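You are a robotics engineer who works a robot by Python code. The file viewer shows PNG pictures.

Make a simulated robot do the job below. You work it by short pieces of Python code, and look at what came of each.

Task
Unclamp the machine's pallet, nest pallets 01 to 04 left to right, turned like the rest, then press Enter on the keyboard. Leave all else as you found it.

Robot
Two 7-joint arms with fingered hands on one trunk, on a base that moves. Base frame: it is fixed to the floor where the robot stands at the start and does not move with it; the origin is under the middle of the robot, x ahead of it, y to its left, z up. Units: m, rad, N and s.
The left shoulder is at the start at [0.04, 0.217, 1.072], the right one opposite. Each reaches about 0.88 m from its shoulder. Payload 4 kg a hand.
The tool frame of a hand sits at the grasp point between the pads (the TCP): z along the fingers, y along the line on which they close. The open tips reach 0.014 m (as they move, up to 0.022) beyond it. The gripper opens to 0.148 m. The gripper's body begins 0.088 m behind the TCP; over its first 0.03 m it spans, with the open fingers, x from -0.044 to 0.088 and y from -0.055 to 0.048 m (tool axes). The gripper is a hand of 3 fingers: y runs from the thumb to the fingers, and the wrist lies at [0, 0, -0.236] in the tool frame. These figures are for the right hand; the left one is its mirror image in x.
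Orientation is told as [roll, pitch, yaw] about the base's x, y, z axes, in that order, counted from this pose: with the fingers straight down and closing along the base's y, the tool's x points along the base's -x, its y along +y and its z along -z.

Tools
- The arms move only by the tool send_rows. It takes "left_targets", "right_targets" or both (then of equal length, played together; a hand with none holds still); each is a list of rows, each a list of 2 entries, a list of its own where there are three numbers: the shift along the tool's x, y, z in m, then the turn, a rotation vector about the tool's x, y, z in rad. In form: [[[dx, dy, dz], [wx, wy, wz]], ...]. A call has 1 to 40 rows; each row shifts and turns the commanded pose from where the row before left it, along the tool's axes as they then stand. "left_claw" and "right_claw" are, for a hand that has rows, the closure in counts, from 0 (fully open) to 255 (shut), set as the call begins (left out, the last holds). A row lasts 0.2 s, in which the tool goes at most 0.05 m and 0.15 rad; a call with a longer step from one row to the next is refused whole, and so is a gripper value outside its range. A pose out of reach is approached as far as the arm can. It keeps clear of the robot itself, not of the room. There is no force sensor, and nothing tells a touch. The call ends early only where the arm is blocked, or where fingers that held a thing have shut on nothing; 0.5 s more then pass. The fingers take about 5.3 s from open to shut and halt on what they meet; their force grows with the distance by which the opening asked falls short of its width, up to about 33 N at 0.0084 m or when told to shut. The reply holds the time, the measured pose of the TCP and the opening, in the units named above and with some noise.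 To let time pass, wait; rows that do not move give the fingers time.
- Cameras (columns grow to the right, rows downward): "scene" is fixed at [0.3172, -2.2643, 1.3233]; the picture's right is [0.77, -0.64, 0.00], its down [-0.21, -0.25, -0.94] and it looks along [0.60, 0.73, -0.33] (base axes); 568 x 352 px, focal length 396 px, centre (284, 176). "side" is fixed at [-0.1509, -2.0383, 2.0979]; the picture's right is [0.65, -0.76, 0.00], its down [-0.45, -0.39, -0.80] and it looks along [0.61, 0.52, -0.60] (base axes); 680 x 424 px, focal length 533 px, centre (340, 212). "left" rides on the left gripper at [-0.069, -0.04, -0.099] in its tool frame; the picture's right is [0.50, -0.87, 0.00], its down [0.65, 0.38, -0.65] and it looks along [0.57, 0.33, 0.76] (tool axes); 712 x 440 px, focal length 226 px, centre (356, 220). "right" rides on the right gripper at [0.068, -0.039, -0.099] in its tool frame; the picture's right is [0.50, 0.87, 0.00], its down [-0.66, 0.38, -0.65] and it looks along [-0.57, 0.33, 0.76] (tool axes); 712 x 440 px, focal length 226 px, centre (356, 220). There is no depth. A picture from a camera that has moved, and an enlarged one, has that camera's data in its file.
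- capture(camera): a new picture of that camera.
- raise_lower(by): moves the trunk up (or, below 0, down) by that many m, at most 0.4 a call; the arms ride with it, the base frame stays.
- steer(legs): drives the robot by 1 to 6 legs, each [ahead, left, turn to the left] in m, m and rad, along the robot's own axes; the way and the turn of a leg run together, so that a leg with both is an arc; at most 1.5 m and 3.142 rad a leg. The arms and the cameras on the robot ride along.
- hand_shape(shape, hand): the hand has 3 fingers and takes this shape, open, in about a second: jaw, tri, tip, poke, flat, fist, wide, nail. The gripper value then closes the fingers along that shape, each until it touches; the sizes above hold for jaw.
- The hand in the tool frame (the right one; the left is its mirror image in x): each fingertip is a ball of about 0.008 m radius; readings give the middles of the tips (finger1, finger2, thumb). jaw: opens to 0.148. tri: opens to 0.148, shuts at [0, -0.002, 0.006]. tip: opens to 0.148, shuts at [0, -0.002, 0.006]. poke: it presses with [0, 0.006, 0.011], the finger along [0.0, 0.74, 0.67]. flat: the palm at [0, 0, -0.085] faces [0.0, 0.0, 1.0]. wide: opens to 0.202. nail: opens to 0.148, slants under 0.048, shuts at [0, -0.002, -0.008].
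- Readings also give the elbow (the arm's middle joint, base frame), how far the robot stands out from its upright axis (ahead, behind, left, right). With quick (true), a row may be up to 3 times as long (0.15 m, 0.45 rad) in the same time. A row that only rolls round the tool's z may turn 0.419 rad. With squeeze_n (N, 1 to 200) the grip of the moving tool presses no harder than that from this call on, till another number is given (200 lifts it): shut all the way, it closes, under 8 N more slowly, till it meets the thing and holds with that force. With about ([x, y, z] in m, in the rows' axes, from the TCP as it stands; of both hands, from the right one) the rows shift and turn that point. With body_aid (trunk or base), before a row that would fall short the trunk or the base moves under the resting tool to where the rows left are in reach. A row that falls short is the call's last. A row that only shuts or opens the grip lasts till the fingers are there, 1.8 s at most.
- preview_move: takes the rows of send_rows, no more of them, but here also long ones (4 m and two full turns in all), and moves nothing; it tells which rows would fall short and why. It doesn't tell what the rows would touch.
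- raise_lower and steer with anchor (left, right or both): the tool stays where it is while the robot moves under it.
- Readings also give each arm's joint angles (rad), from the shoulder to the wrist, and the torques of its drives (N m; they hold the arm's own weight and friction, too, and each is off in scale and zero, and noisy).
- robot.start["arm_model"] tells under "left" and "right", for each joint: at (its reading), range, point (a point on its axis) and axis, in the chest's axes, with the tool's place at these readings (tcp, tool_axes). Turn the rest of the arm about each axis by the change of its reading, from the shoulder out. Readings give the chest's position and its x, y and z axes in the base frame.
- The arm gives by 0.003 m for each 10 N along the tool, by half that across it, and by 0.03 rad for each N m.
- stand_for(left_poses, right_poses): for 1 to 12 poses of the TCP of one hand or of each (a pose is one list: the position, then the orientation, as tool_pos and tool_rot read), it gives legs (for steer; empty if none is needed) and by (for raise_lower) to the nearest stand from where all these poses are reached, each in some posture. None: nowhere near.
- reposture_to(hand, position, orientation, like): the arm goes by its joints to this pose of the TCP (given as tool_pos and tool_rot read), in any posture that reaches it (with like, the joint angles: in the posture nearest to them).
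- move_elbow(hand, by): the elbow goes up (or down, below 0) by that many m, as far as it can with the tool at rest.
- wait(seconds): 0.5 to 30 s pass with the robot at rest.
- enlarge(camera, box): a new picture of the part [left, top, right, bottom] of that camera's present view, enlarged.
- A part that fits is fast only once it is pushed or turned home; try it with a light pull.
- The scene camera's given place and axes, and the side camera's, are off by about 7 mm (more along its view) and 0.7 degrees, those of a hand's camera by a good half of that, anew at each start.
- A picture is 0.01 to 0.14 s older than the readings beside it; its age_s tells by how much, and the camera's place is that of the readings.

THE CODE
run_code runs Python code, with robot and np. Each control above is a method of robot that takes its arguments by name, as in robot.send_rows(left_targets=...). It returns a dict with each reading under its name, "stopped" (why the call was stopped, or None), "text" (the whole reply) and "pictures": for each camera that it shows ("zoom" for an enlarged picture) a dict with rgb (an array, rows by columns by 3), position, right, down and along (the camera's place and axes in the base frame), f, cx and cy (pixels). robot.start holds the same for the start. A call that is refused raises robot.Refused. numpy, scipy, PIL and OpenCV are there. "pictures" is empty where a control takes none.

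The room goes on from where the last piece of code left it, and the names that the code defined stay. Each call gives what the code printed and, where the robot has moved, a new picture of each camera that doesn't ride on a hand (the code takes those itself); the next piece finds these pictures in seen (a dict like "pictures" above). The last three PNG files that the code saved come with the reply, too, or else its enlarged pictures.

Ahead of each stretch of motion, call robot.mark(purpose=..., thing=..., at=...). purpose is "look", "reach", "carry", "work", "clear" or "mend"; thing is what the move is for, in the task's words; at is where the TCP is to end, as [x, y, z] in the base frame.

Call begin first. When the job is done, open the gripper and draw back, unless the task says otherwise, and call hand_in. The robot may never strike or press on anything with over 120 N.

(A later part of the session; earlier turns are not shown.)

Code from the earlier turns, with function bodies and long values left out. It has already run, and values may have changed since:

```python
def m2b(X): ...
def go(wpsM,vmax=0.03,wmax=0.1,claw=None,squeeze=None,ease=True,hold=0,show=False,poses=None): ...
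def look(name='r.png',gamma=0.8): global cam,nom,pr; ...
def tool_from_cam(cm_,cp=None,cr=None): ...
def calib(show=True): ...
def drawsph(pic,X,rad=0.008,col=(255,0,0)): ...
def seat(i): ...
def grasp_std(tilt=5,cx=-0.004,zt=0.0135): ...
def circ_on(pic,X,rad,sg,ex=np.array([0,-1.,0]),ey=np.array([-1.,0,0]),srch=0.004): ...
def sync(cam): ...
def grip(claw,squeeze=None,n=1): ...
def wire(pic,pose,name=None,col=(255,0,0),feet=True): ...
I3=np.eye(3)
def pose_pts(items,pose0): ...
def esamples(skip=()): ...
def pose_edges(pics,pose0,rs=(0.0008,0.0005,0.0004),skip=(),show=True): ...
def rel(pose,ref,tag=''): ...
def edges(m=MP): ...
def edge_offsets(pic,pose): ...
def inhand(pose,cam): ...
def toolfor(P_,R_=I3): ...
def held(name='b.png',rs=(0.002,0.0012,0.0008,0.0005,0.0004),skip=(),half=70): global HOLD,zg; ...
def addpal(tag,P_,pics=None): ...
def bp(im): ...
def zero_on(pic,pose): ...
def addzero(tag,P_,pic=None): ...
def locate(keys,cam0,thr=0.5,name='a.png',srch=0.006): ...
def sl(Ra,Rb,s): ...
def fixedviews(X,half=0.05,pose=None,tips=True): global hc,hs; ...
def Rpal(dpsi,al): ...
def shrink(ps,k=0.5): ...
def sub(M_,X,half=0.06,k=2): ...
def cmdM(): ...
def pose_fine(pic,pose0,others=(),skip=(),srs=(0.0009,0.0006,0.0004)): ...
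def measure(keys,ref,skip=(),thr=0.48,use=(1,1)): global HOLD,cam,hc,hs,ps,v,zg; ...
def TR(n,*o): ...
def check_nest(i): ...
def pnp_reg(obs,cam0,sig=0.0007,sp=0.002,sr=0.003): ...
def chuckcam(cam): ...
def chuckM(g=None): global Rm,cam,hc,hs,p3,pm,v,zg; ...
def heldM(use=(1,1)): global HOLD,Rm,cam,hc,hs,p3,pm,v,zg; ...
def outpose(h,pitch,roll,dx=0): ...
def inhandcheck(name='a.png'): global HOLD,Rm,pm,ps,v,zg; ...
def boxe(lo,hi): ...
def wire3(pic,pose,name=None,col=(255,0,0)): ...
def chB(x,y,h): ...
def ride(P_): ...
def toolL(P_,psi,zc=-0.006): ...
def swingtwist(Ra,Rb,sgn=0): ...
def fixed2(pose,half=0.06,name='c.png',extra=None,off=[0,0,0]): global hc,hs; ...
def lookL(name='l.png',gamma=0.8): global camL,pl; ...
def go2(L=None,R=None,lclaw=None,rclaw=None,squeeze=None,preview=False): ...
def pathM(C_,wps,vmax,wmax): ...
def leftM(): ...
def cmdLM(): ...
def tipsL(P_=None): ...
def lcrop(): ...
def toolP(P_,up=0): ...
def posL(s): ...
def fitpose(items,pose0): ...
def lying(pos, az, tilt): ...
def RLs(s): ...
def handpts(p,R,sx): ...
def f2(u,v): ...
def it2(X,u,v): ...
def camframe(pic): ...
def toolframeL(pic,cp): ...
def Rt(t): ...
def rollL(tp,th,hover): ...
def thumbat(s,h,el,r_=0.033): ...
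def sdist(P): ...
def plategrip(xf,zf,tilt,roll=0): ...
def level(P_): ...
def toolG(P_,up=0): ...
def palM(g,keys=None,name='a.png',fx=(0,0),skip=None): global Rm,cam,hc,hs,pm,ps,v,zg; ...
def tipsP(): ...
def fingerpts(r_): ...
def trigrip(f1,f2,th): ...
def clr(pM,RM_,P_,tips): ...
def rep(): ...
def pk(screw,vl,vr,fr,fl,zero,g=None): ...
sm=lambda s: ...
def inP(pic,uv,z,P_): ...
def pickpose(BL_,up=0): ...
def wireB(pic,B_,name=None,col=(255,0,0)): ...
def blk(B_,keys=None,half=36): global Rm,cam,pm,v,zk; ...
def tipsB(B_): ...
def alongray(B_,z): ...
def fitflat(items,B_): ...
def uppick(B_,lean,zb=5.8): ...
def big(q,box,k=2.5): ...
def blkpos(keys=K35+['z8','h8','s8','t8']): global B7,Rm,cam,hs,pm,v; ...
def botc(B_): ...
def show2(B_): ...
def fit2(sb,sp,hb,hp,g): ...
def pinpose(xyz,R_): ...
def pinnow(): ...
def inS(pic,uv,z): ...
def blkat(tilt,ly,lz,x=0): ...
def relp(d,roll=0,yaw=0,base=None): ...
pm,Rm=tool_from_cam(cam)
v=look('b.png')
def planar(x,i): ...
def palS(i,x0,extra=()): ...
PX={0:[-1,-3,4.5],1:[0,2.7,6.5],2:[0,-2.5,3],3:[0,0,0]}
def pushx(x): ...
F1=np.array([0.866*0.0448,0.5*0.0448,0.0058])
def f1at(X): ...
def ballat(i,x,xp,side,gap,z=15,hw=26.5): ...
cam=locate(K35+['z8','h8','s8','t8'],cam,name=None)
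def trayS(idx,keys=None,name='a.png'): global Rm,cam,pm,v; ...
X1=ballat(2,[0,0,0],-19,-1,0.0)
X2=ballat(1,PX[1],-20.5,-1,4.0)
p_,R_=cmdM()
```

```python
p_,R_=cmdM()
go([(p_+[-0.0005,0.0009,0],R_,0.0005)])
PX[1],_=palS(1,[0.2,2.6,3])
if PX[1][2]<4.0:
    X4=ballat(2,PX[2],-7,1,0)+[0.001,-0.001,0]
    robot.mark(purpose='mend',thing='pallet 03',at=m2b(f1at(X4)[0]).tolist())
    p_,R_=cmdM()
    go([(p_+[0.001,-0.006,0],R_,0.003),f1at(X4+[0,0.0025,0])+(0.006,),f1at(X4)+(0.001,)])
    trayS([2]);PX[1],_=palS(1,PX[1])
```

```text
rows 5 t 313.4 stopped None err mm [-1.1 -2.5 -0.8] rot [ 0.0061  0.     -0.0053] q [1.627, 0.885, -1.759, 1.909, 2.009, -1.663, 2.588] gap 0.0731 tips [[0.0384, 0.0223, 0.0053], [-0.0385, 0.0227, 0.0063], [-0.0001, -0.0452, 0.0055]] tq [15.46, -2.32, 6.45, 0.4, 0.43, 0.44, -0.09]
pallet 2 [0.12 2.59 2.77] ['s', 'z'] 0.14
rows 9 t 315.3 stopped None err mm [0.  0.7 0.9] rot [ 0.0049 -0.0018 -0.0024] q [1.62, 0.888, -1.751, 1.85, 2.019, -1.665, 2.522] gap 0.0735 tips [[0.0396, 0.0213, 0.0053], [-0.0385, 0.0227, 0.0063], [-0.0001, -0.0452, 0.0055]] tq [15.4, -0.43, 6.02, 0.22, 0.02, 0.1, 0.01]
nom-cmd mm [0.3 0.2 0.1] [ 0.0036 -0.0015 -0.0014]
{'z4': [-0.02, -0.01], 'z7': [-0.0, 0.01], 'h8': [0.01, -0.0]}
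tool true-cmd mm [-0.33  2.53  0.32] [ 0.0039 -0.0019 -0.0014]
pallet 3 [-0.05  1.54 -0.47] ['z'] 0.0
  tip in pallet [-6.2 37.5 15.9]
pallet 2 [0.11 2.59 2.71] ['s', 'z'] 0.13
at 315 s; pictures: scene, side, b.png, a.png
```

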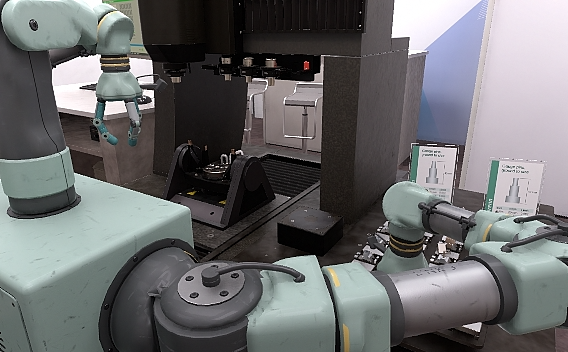

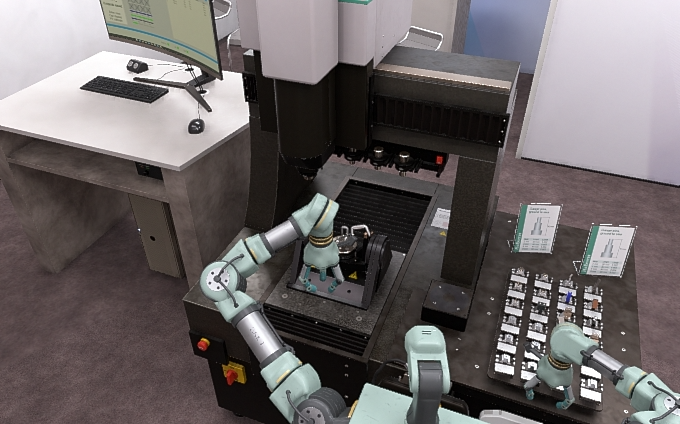

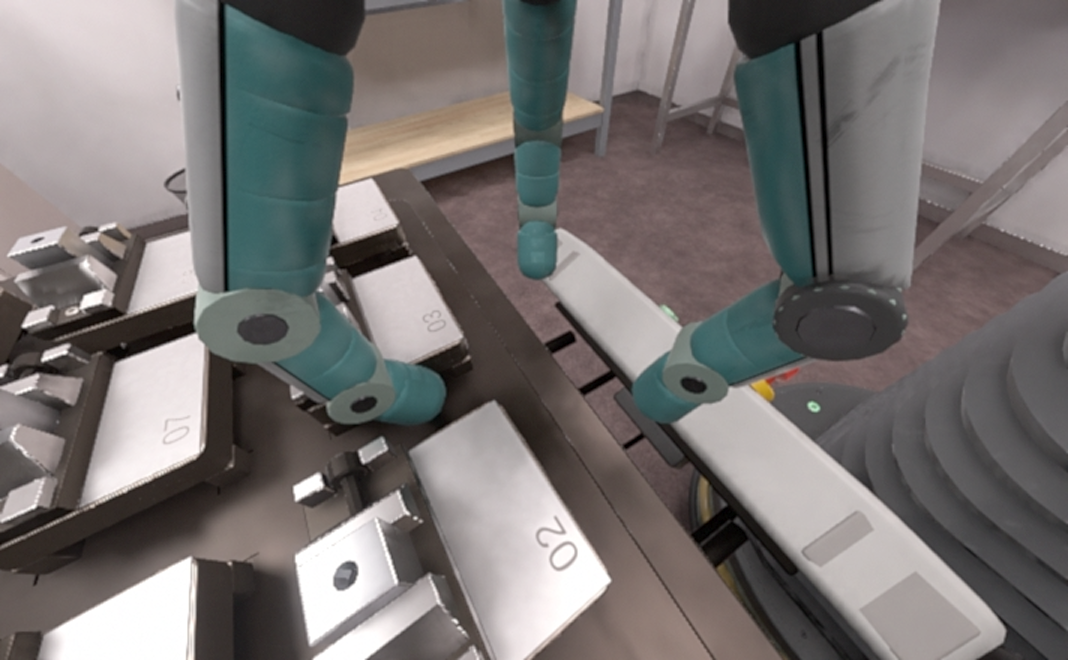

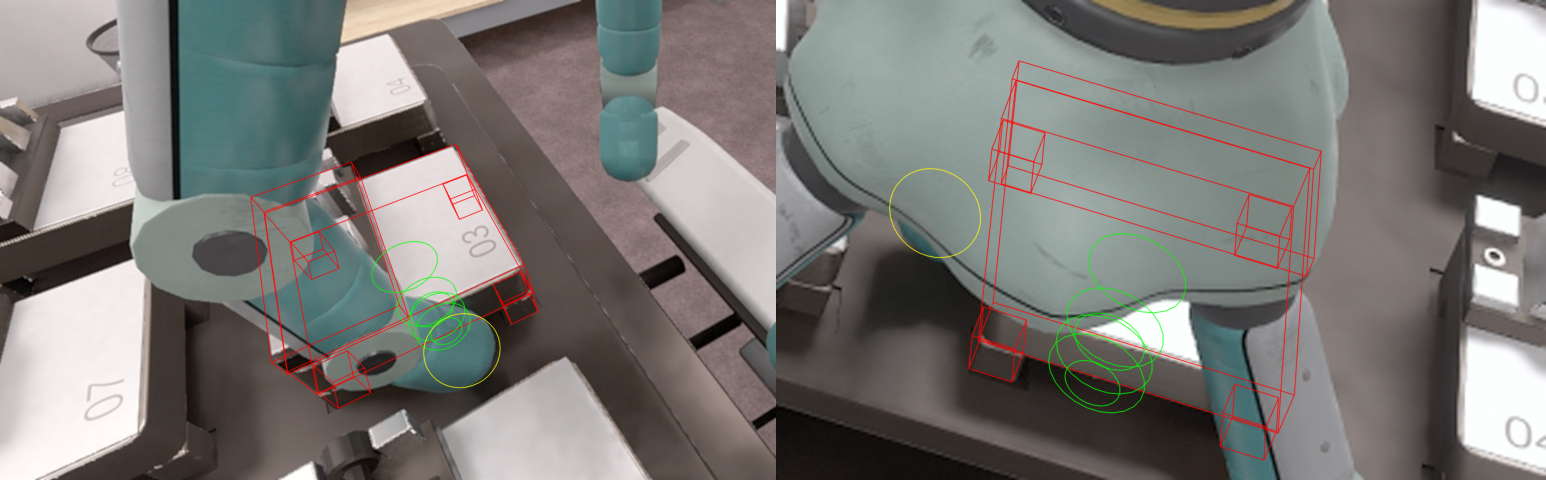

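```python
p_,R_=cmdM()
go([(p_+[0,-0.0037,0],R_,0.0008)])
PX[2]=np.array([0,0.4,0.]);trayS([2]);print('nominal tip',((pm+Rm@F1)-seat(2))*1000)
```

```text
rows 7 t 316.9 stopped None err mm [-0.  -1.3  0.3] rot [ 0.0039 -0.0001 -0.0004] q [1.62, 0.901, -1.749, 1.848, 2.021, -1.667, 2.506] gap 0.0735 tips [[0.0396, 0.0213, 0.0053], [-0.0385, 0.0227, 0.0063], [-0.0001, -0.0452, 0.0055]] tq [15.85, 0.41, 5.93, -0.17, -0.03, -0.18, 0.02]
nom-cmd mm [ 0.3 -0.3  0.5] [ 0.0051 -0.0018 -0.0009]
{'z4': [-0.04, -0.01], 'z7': [-0.06, -0.0], 'z8': [0.12, 0.03], 'h8': [-0.02, -0.03]}
tool true-cmd mm [-0.7   1.02  0.54] [ 0.0041 -0.0018  0.0006]
pallet 3 [ 0.1  -2.24  0.89] ['z'] 0.0
  tip in pallet [-5.8 36.3 16.1]
nominal tip [-6.397  32.5897 15.6203]
at 317 s; pictures: scene, side, b.png, a.png
```

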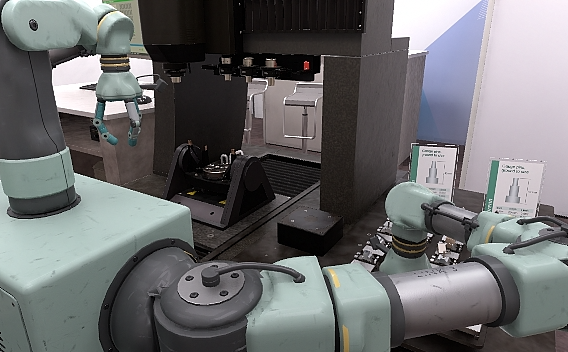

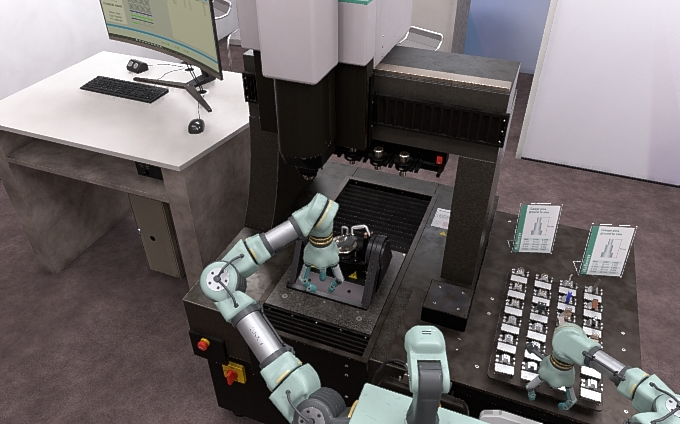

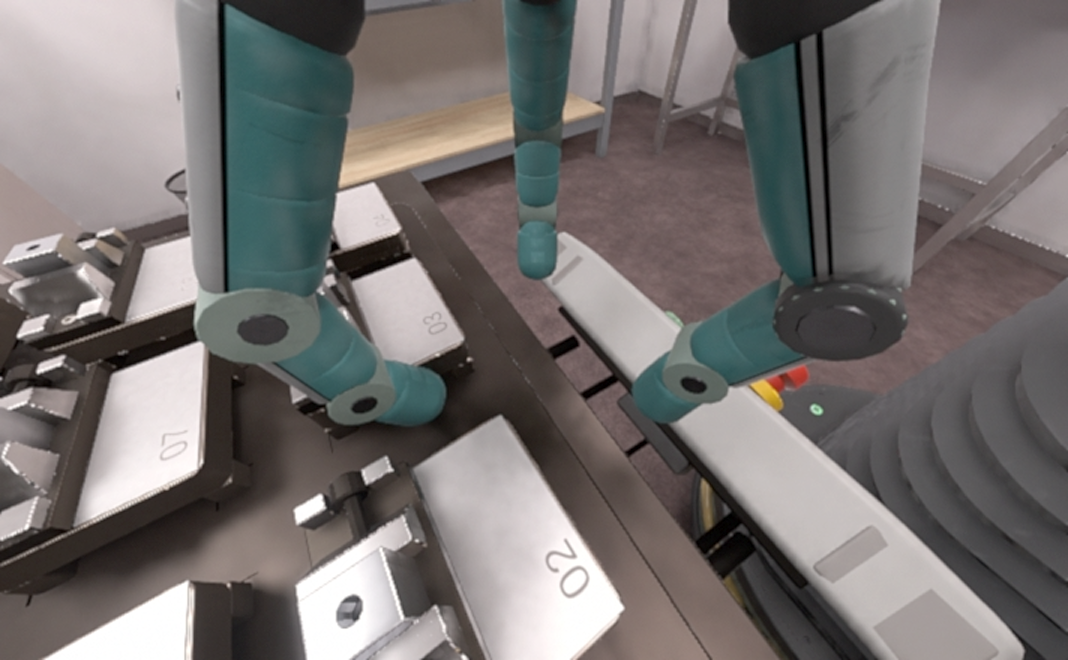

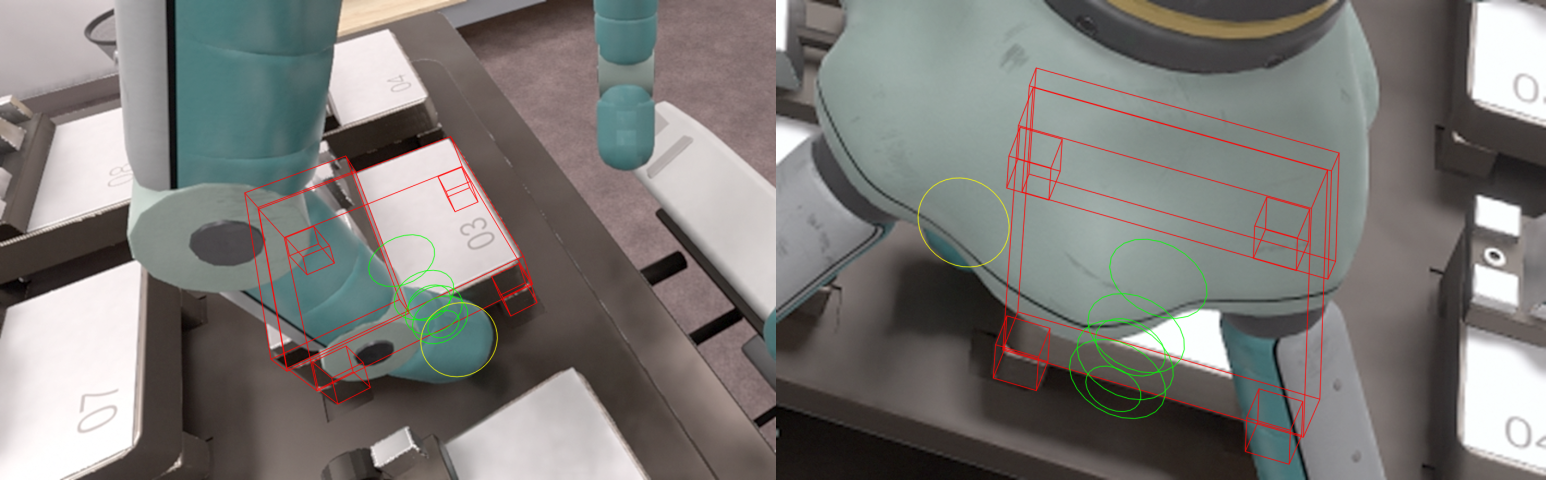

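```python
p_,R_=cmdM();Xc=p_+R_@F1
X5=ballat(2,[0,0,0],-10,-1,0.3)
robot.mark(purpose='mend',thing='pallet 03',at=m2b(f1at(X5)[0]).tolist())
go([f1at(Xc+[-0.002,0.004,0.003])+(0.004,),f1at(Xc+[-0.022,0.002,0.022])+(0.014,),f1at(X5+[-0.02,-0.006,0.022])+(0.025,),f1at(X5+[0,-0.0068,0])+(0.01,),f1at(X5+[0,-0.003,0])+(0.002,)])
trayS([2],name='c.png');print('nominal tip',((pm+Rm@F1)-seat(2))*1000)
```

```text
rows 14 t 320.0 stopped None err mm [-1.1 -2.2 -0.8] rot [ 0.0049 -0.0018 -0.0034] q [1.609, 1.04, -1.735, 1.799, 2.028, -1.67, 2.321] gap 0.0735 tips [[0.0392, 0.0224, 0.0061], [-0.0385, 0.0227, 0.0063], [-0.0001, -0.0452, 0.0055]] tq [13.68, -0.16, 5.96, 0.28, 0.08, 0.16, 0.07]
nom-cmd mm [ 0.6 -1.3 -0.9] [ 0.0053 -0.0019 -0.0022]
{'z4': [-0.02, -0.02], 'z8': [0.01, 0.02]}
tool true-cmd mm [-0.4  -0.26 -0.22] [ 0.0054 -0.0023 -0.0029]
pallet 3 [-0.08 -2.27  0.26] ['s', 'z', 'z'] 0.05
  tip in pallet [-10.1 -35.7  14.6]
nominal tip [-10.3945 -38.1726  14.8874]
at 320 s; pictures: scene, side, b.png, c.png
```

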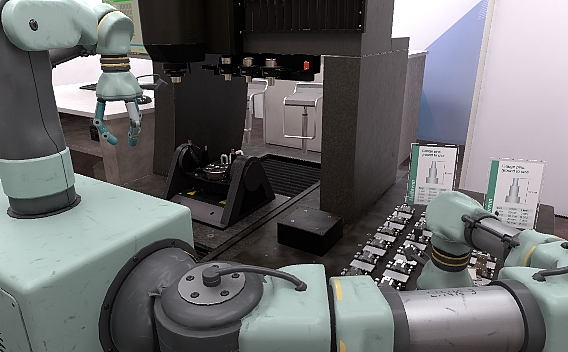

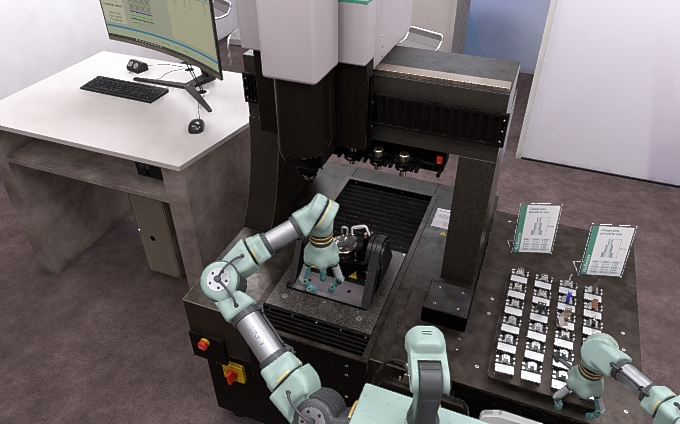

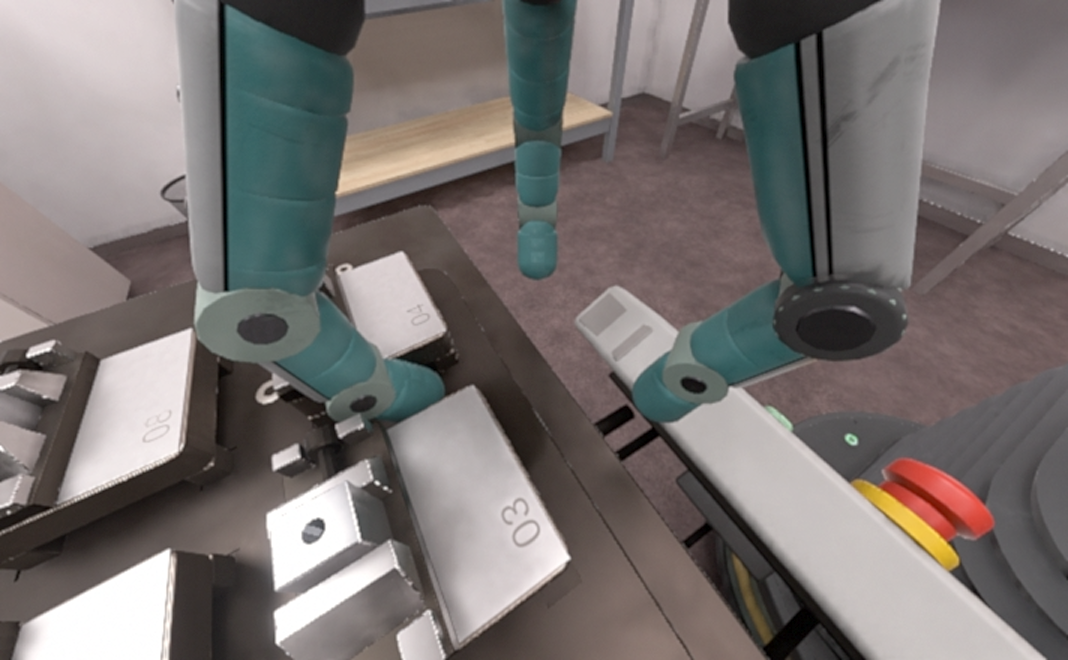

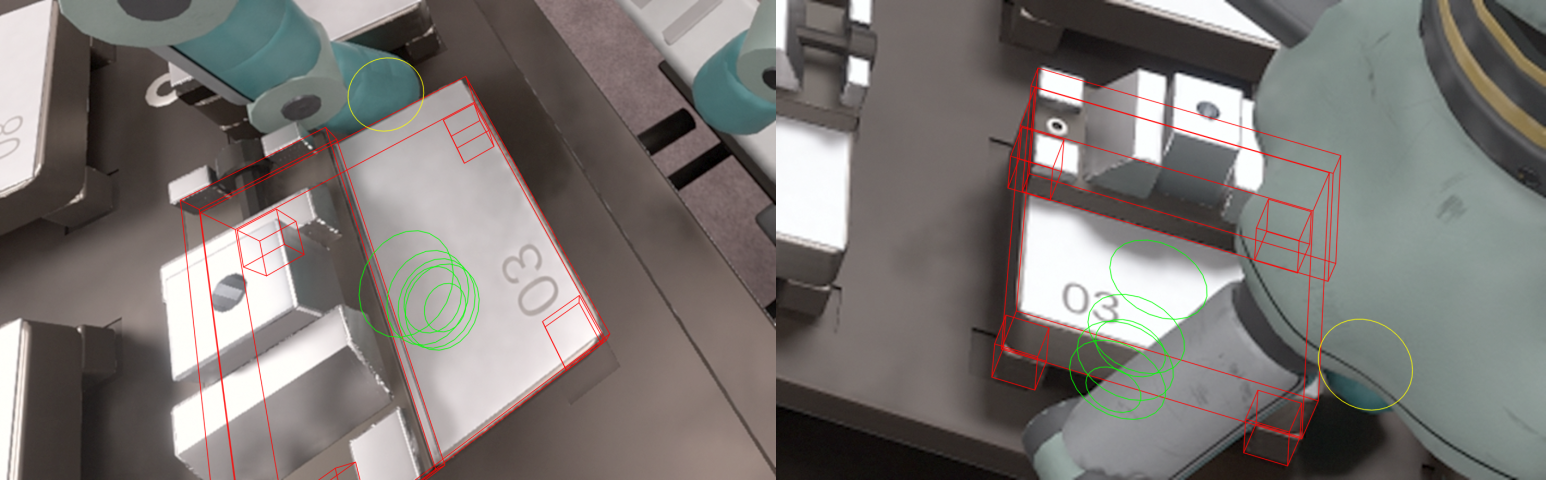

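```python
go([f1at(X5+[0.0045,-0.003,0])+(0.002,),f1at(X5+[0.005,0,0])+(0.0008,)])
PX[2]=np.array([0,-0.5,0.]);trayS([2]);print('nominal tip',((pm+Rm@F1)-seat(2))*1000)
```

```text
rows 9 t 321.9 stopped None err mm [-1.4 -1.6 -1.1] rot [ 0.0049 -0.0018 -0.0054] q [1.609, 1.025, -1.735, 1.785, 2.03, -1.67, 2.327] gap 0.0731 tips [[0.0384, 0.023, 0.0061], [-0.0385, 0.0227, 0.0063], [-0.0001, -0.0452, 0.0055]] tq [13.93, -1.01, 6.35, 0.8, 0.28, 0.27, -0.05]
nom-cmd mm [-1.3 -0.8  0.9] [ 0.005  -0.0019 -0.0038]
Traceback (most recent call last):
  File "code210", line 2, in <module>
    PX[2]=np.array([0,-0.5,0.]);trayS([2]);print('nominal tip',((pm+Rm@F1)-seat(2))*1000)
                                ~~~~~^^^^^
  File "code201", line 4, in trayS
    v=look('b.png');cam=locate(keys or ['z4','s4','h4','z5','s5','h5','z6','s6','h6','z7','h7','z8','s8','h8','t1','t8'],cam,name=None);pm,Rm=tool_from_cam(cam)
                        ~~~~~~^^^^^^^^^^^^^^^^^^^^^^^^^^^^^^^^^^^^^^^^^^^^^^^^^^^^^^^^^^^^^^^^^^^^^^^^^^^^^^^^^^^^^^^^^^^^^^^^^^^^^^^^^
  File "code52", line 18, in locate
    X=np.array([o[0] for o in obs]);n=np.array([o[1] for o in obs]);dep=((X-cam0[0])@cam0[1])[:,2:]
                                                                          ~^~~~~~~~
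ValueError: operands could not be broadcast together with shapes (0,) (3,)
at 322 s; pictures: scene, side, b.png
```

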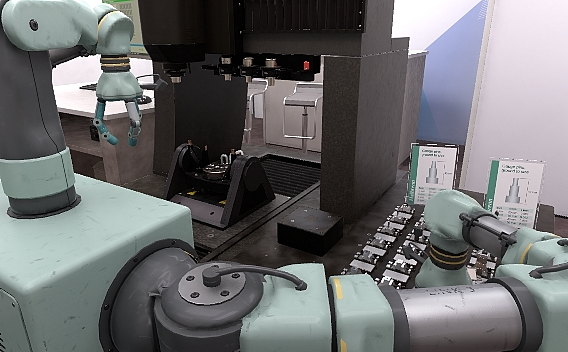

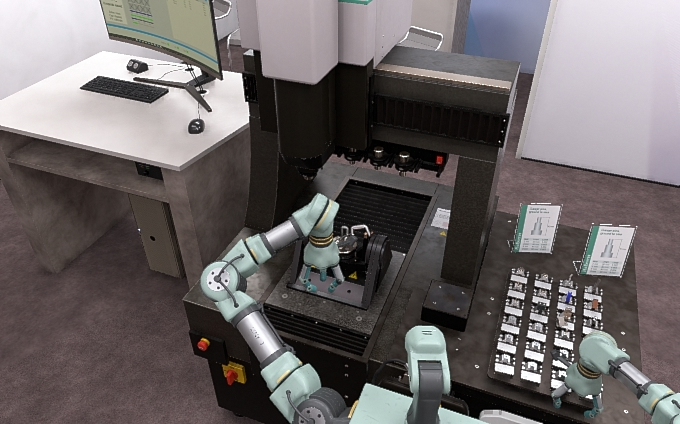

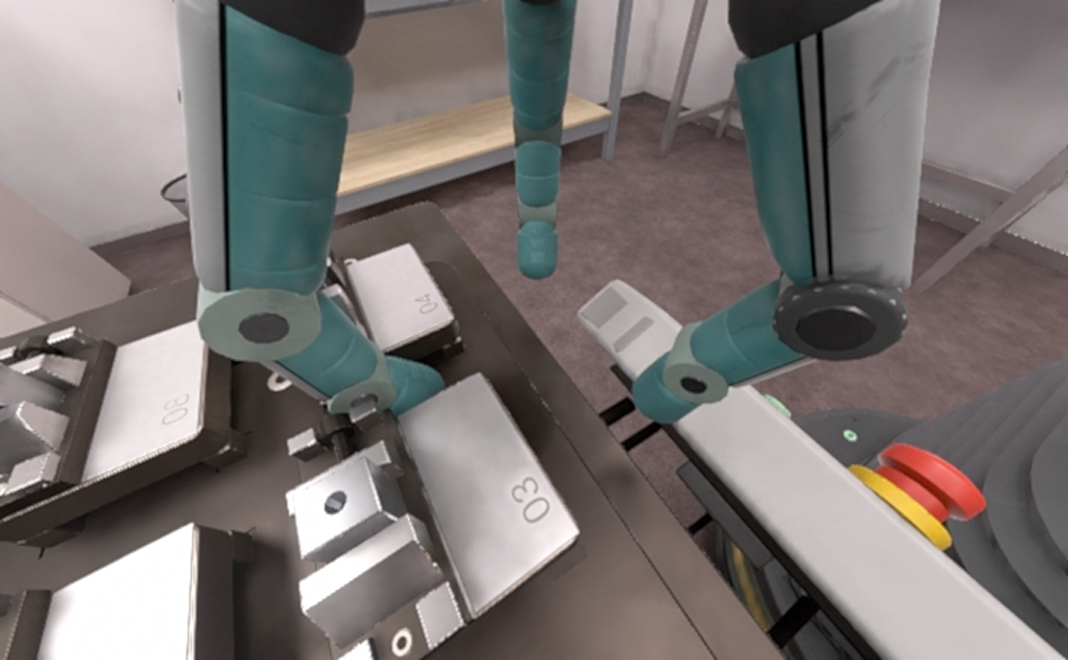

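```python
PX[2],q=palS(2,[0,-1,0]);wire3(q,(seat(2),I3),'a.png')
try:
    cam=locate(['z4','z8','h8','s8','t8'],(cam[0]+[0.0007,0.0015,-0.0005],cam[1]),name=None);pm,Rm=tool_from_cam(cam);print('nominal tip',((pm+Rm@F1)-seat(2))*1000)
except Exception as ex_: print(ex_)
```

```text
pallet 3 [ 0.23 -1.1   1.31] ['s', 'z'] 0.0
{'z4': [-0.01, -0.03], 'z8': [0.01, 0.03]}
tool true-cmd mm [-0.96  0.64 -0.2 ] [ 0.0051 -0.0025 -0.0047]
nominal tip [ -5.95   -34.349   14.9109]
at 322 s; pictures: a.png
```

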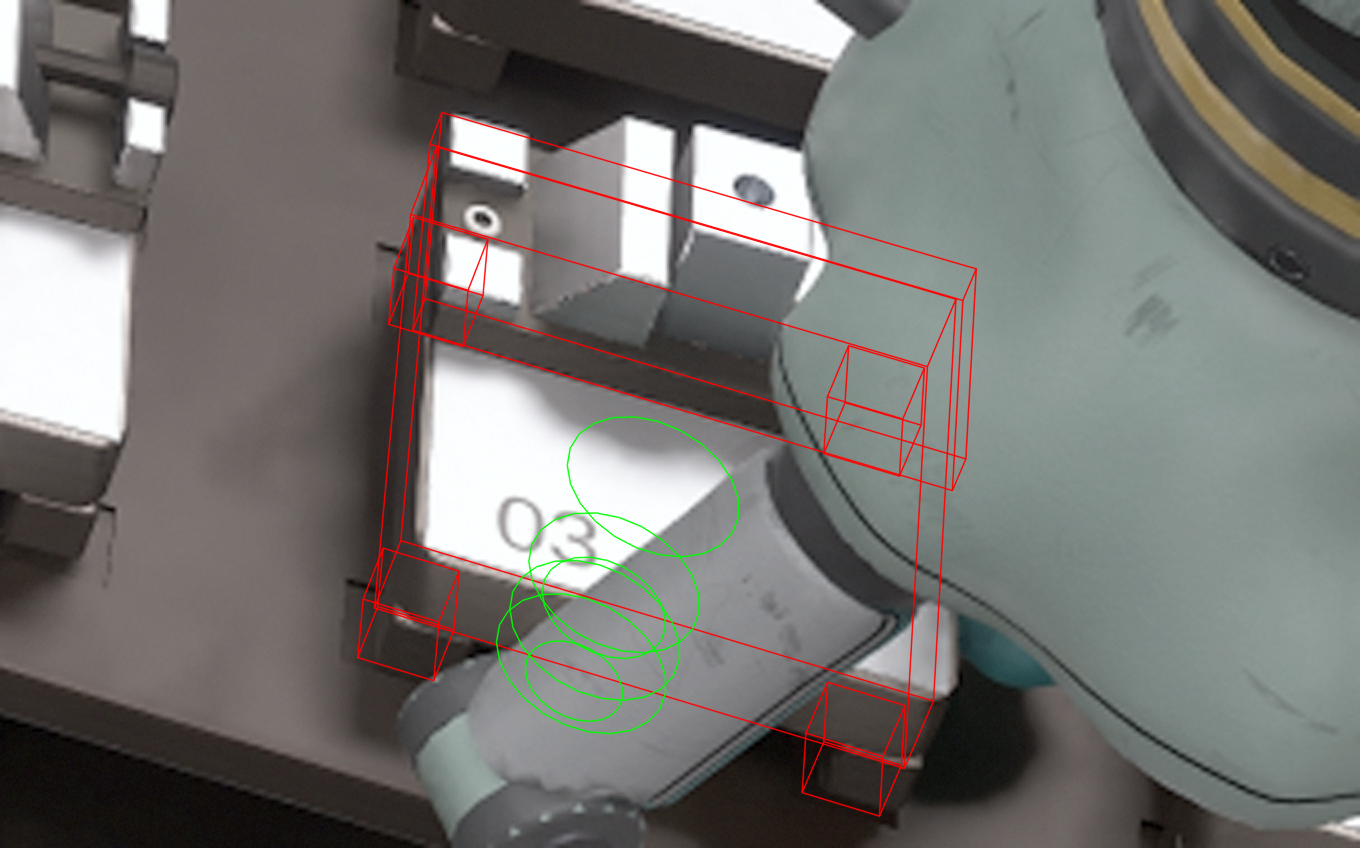

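```python
go([f1at(X5+[0.001,-0.002,0])+(0.002,),f1at(X5+[-0.0065,-0.0025,0])+(0.003,),f1at(X5+[-0.007,0.0002,0])+(0.0008,)])
PX[2],q=palS(2,[0,-0.3,0.5]);wire3(q,(seat(2),I3),'a.png')
def where(i,keys=['z4','s4','h4','z5','s5','h5','z6','s6','h6','z7','h7','z8','s8','h8','t1','t8']):
    global v,cam,pm,Rm
    v=look('b.png')
    for d_ in ([0.0004,0.0013,0],[0,0,0]):
        try: cam=locate(keys,(cam[0]+d_,cam[1]),name=None);break
        except ValueError: pass
    pm,Rm=tool_from_cam(cam);print('nominal tip',((pm+Rm@F1)-seat(i))*1000)
where(2)
```

```text
rows 11 t 324.3 stopped None err mm [-1.6 -1.3  0.7] rot [ 0.0049 -0.0018 -0.0034] q [1.613, 1.047, -1.74, 1.836, 2.025, -1.672, 2.351] gap 0.0733 tips [[0.0389, 0.023, 0.0057], [-0.0385, 0.0227, 0.0063], [-0.0001, -0.0452, 0.0055]] tq [14.55, -1.05, 6.57, 0.39, 0.23, 0.11, 0.06]
pallet 3 [0.27 0.   1.39] ['s', 'z'] 0.0
nom-cmd mm [-1.  -0.8  0.4] [ 0.0033 -0.0019 -0.0032]
{'z4': [-0.01, -0.01], 'z8': [0.0, 0.01]}
tool true-cmd mm [-0.76  1.23  0.02] [ 0.0035 -0.002  -0.0034]
nominal tip [-17.7508 -33.5128  15.114 ]
at 324 s; pictures: scene, side, a.png, b.png
```

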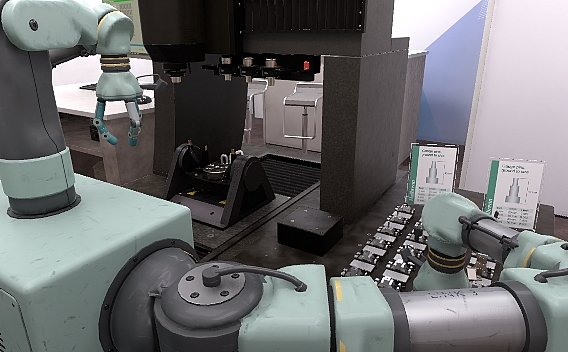

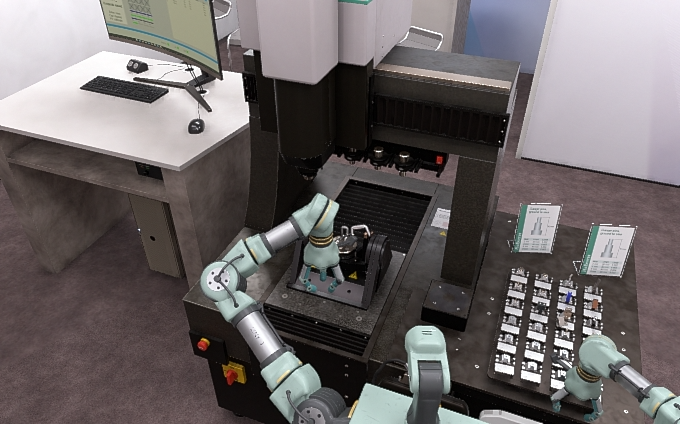

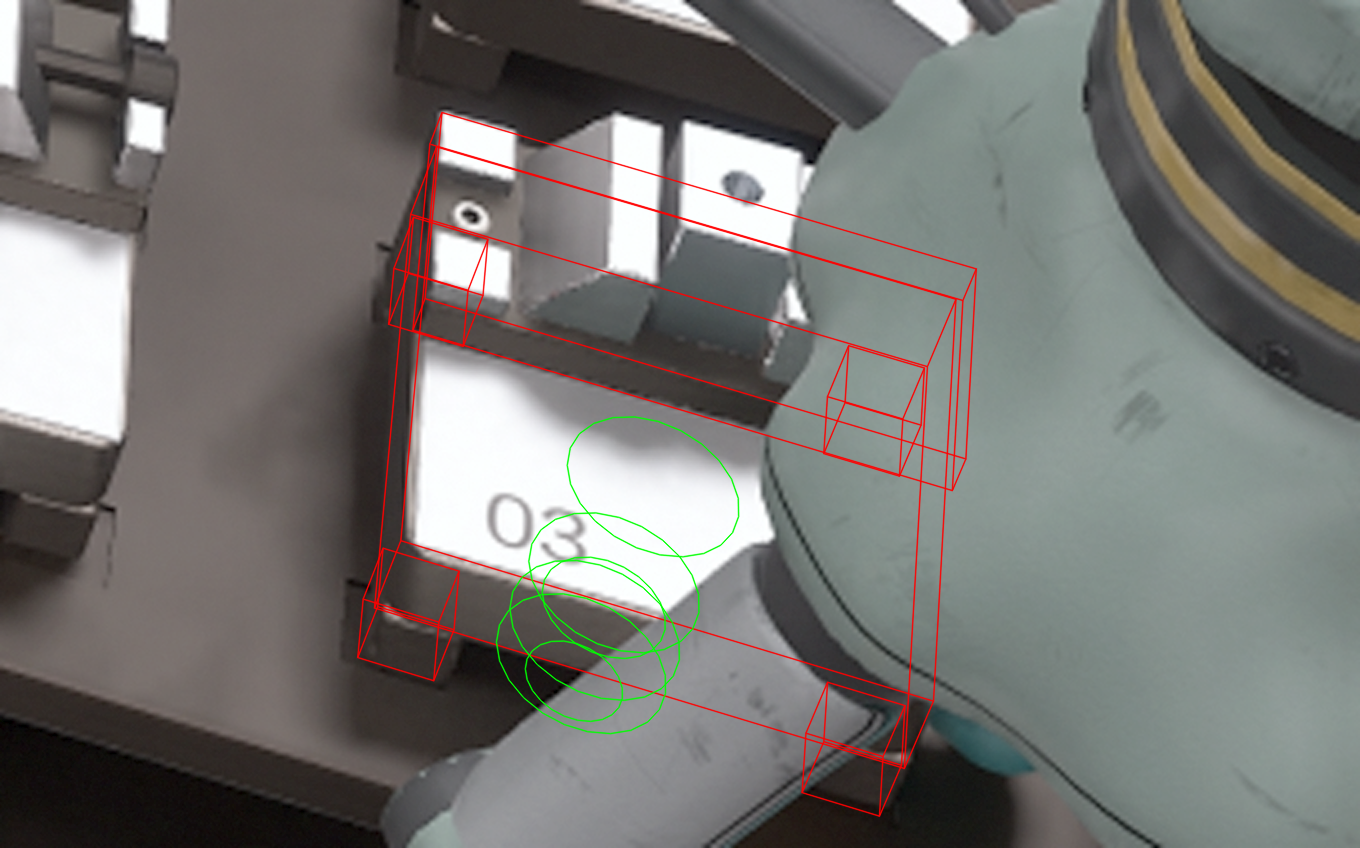

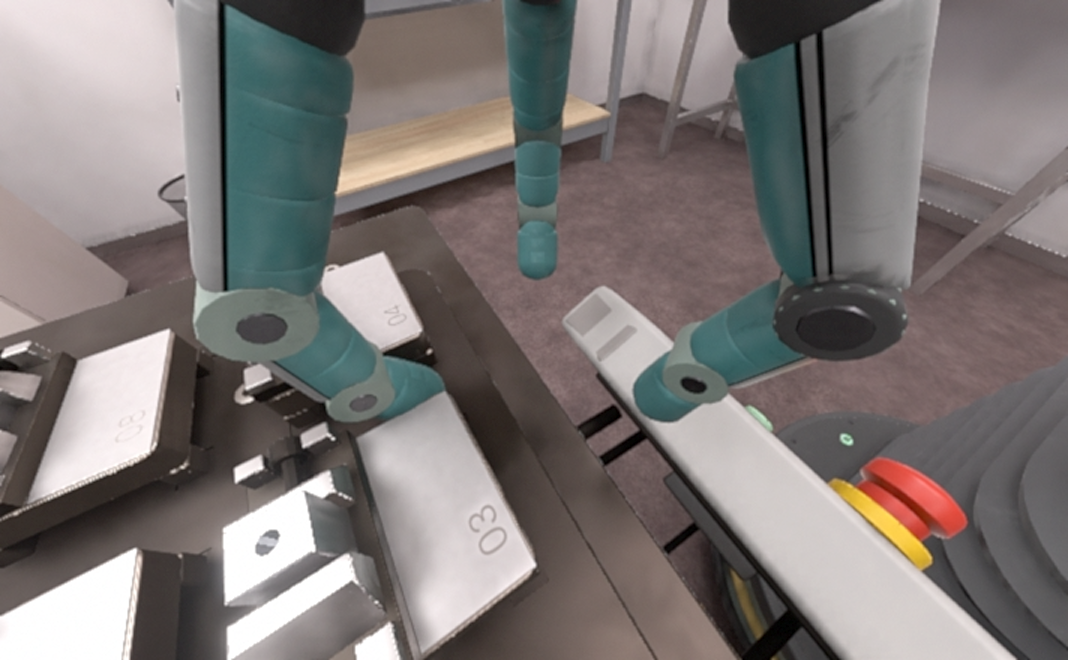

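```python
p_,R_=cmdM();Xc=p_+R_@F1
X6=seat(0)+[-0.0185,-0.0422,0.015]
robot.mark(purpose='mend',thing='pallet 01',at=m2b(f1at(X6)[0]).tolist())
go([f1at(Xc+[-0.001,-0.005,0.002])+(0.003,),f1at(Xc+[-0.016,-0.004,0.023])+(0.012,),f1at(X6+[-0.015,-0.004,0.023])+(0.03,),f1at(X6+[0,0,0.014])+(0.008,)])
where(0);PX[0],q=palS(0,PX[0]);PX[2],_=palS(2,PX[2]);wire3(q,(seat(0),I3),'a.png')
ty=((pm+Rm@F1)-seat(0))[1]*1000
if abs(ty+41.3)<1.3:
    go([f1at(X6)+(0.006,),f1at(seat(0)+[-0.0205,-0.0358,0.015])+(0.0012,)])
    where(0);PX[0],q=palS(0,[-0.7,-0.5,2.8]);wire3(q,(seat(0),I3),'a.png')
```

```text
rows 14 t 328.1 stopped None err mm [-1.8 -0.8 -0.1] rot [ 0.0045 -0.0032 -0.0004] q [1.679, 0.724, -1.785, 1.927, 2.044, -1.658, 2.752] gap 0.0735 tips [[0.0389, 0.023, 0.0057], [-0.0385, 0.0227, 0.0063], [-0.0001, -0.0452, 0.0055]] tq [15.64, -0.44, 5.92, 0.1, 0.02, 0.1, 0.1]
nom-cmd mm [-1.9  0.6  1.5] [ 0.0043 -0.0029 -0.0023]
{'z6': [-0.01, 0.02], 'z7': [-0.01, 0.09], 'h7': [0.03, -0.17], 'h8': [-0.02, 0.04]}
tool true-cmd mm [-1.7   2.21  1.09] [ 0.0037 -0.0014 -0.0013]
nominal tip [-20.1968 -40.0334  30.1471]
pallet 1 [-0.74 -2.54  5.1 ] ['s', 'z'] 0.09
pallet 3 [0.27 0.   1.38] ['s', 'z'] 0.0
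rows 10 t 330.4 stopped None err mm [-0.7 -3.7 -0.1] rot [ 0.0054 -0.0027 -0.0034] q [1.649, 0.712, -1.791, 1.927, 2.004, -1.635, 2.763] gap 0.0734 tips [[0.0387, 0.0234, 0.0059], [-0.0385, 0.0227, 0.0063], [-0.0001, -0.0452, 0.0055]] tq [16.01, -1.3, 5.89, 0.58, 0.14, 0.21, -0.02]
nom-cmd mm [-1.9 -0.4 -1.2] [ 0.0044 -0.003  -0.0031]
{'z6': [-0.01, -0.05], 'z7': [-0.02, 0.04], 'z8': [0.11, 0.05], 'h8': [-0.07, -0.04]}
tool true-cmd mm [-1.    0.08  0.16] [ 0.0031 -0.0025 -0.0031]
nominal tip [-21.4888 -35.8482  15.2694]
pallet 1 [-0.83 -2.07  4.56] ['s', 'z'] 0.05
at 330 s; pictures: scene, side, b.png, a.png
```

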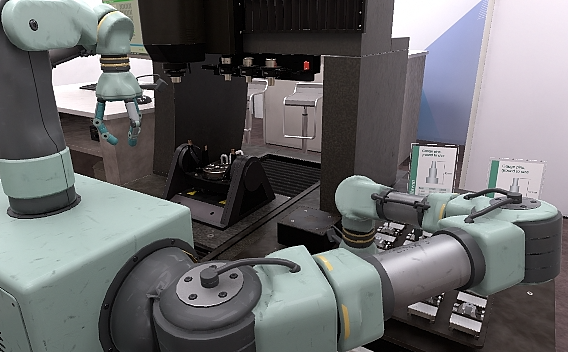

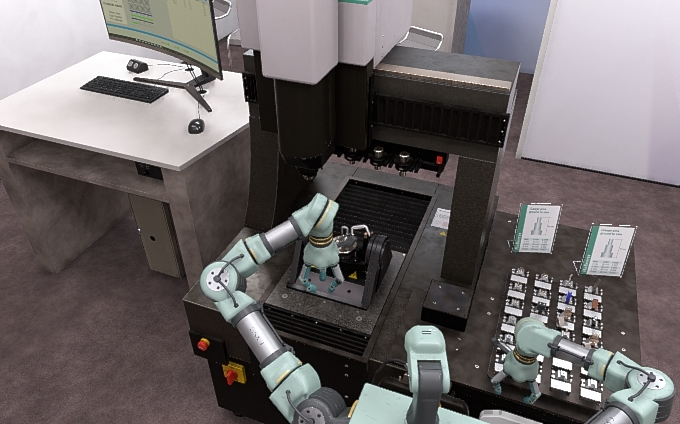

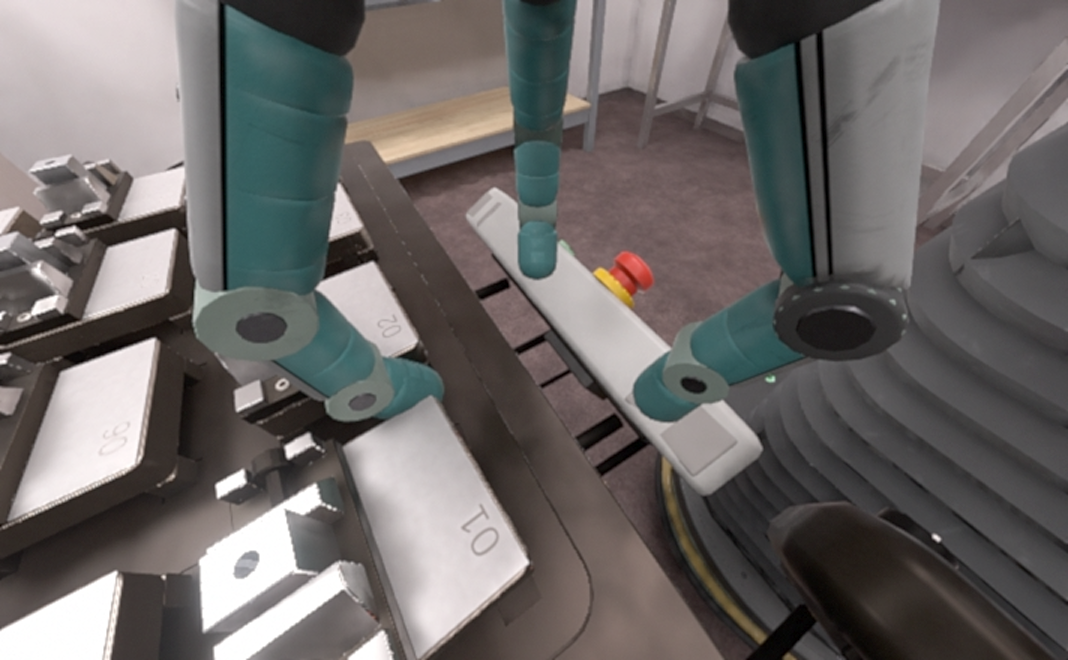

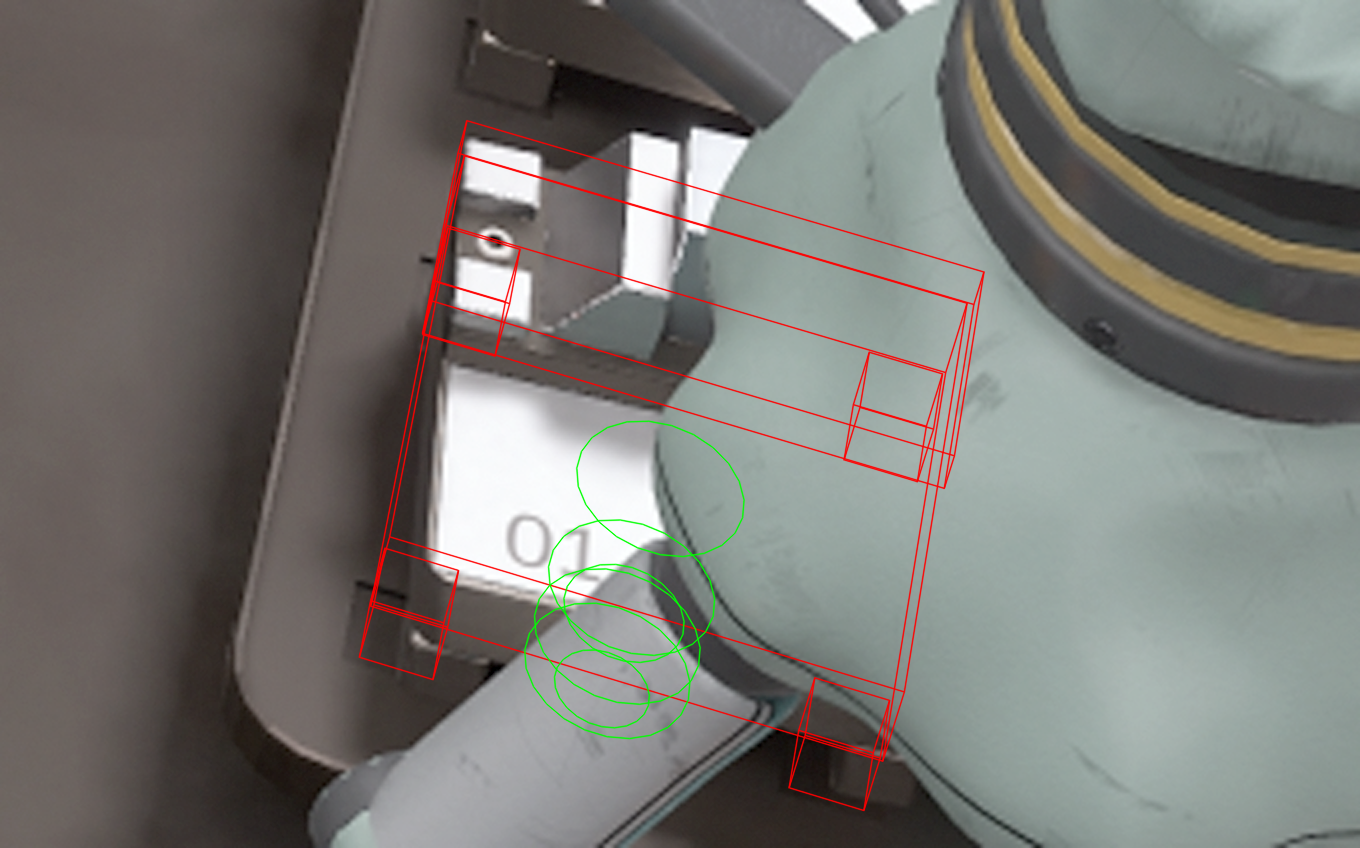

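```python
p_,R_=cmdM()
go([(p_+[0,0.0014,0],R_,0.0006)])
where(0);PX[0],q=palS(0,[-0.7,-0.5,2.8]);wire3(q,(seat(0),I3),'a.png')
```

```text
rows 5 t 331.5 stopped None err mm [-0.9 -2.2 -1.5] rot [ 0.0054 -0.0027 -0.0034] q [1.649, 0.707, -1.792, 1.925, 2.005, -1.635, 2.766] gap 0.073 tips [[0.0392, 0.0215, 0.007], [-0.0385, 0.0227, 0.0063], [-0.0001, -0.0452, 0.0055]] tq [16.17, -0.69, 5.79, 0.69, 0.0, 0.3, 0.03]
nom-cmd mm [-1.6 -0.9  1.6] [ 0.0038 -0.0025 -0.0037]
{'z6': [-0.02, -0.04], 'z7': [-0.02, 0.02], 'z8': [0.1, 0.05], 'h8': [-0.06, -0.03]}
tool true-cmd mm [-0.89  0.73  0.6 ] [ 0.0031 -0.0015 -0.0029]
nominal tip [-21.3861 -33.7934  15.671 ]
pallet 1 [-0.98  0.26  2.01] ['s', 'z'] 0.07
at 332 s; pictures: scene, side, b.png, a.png
```

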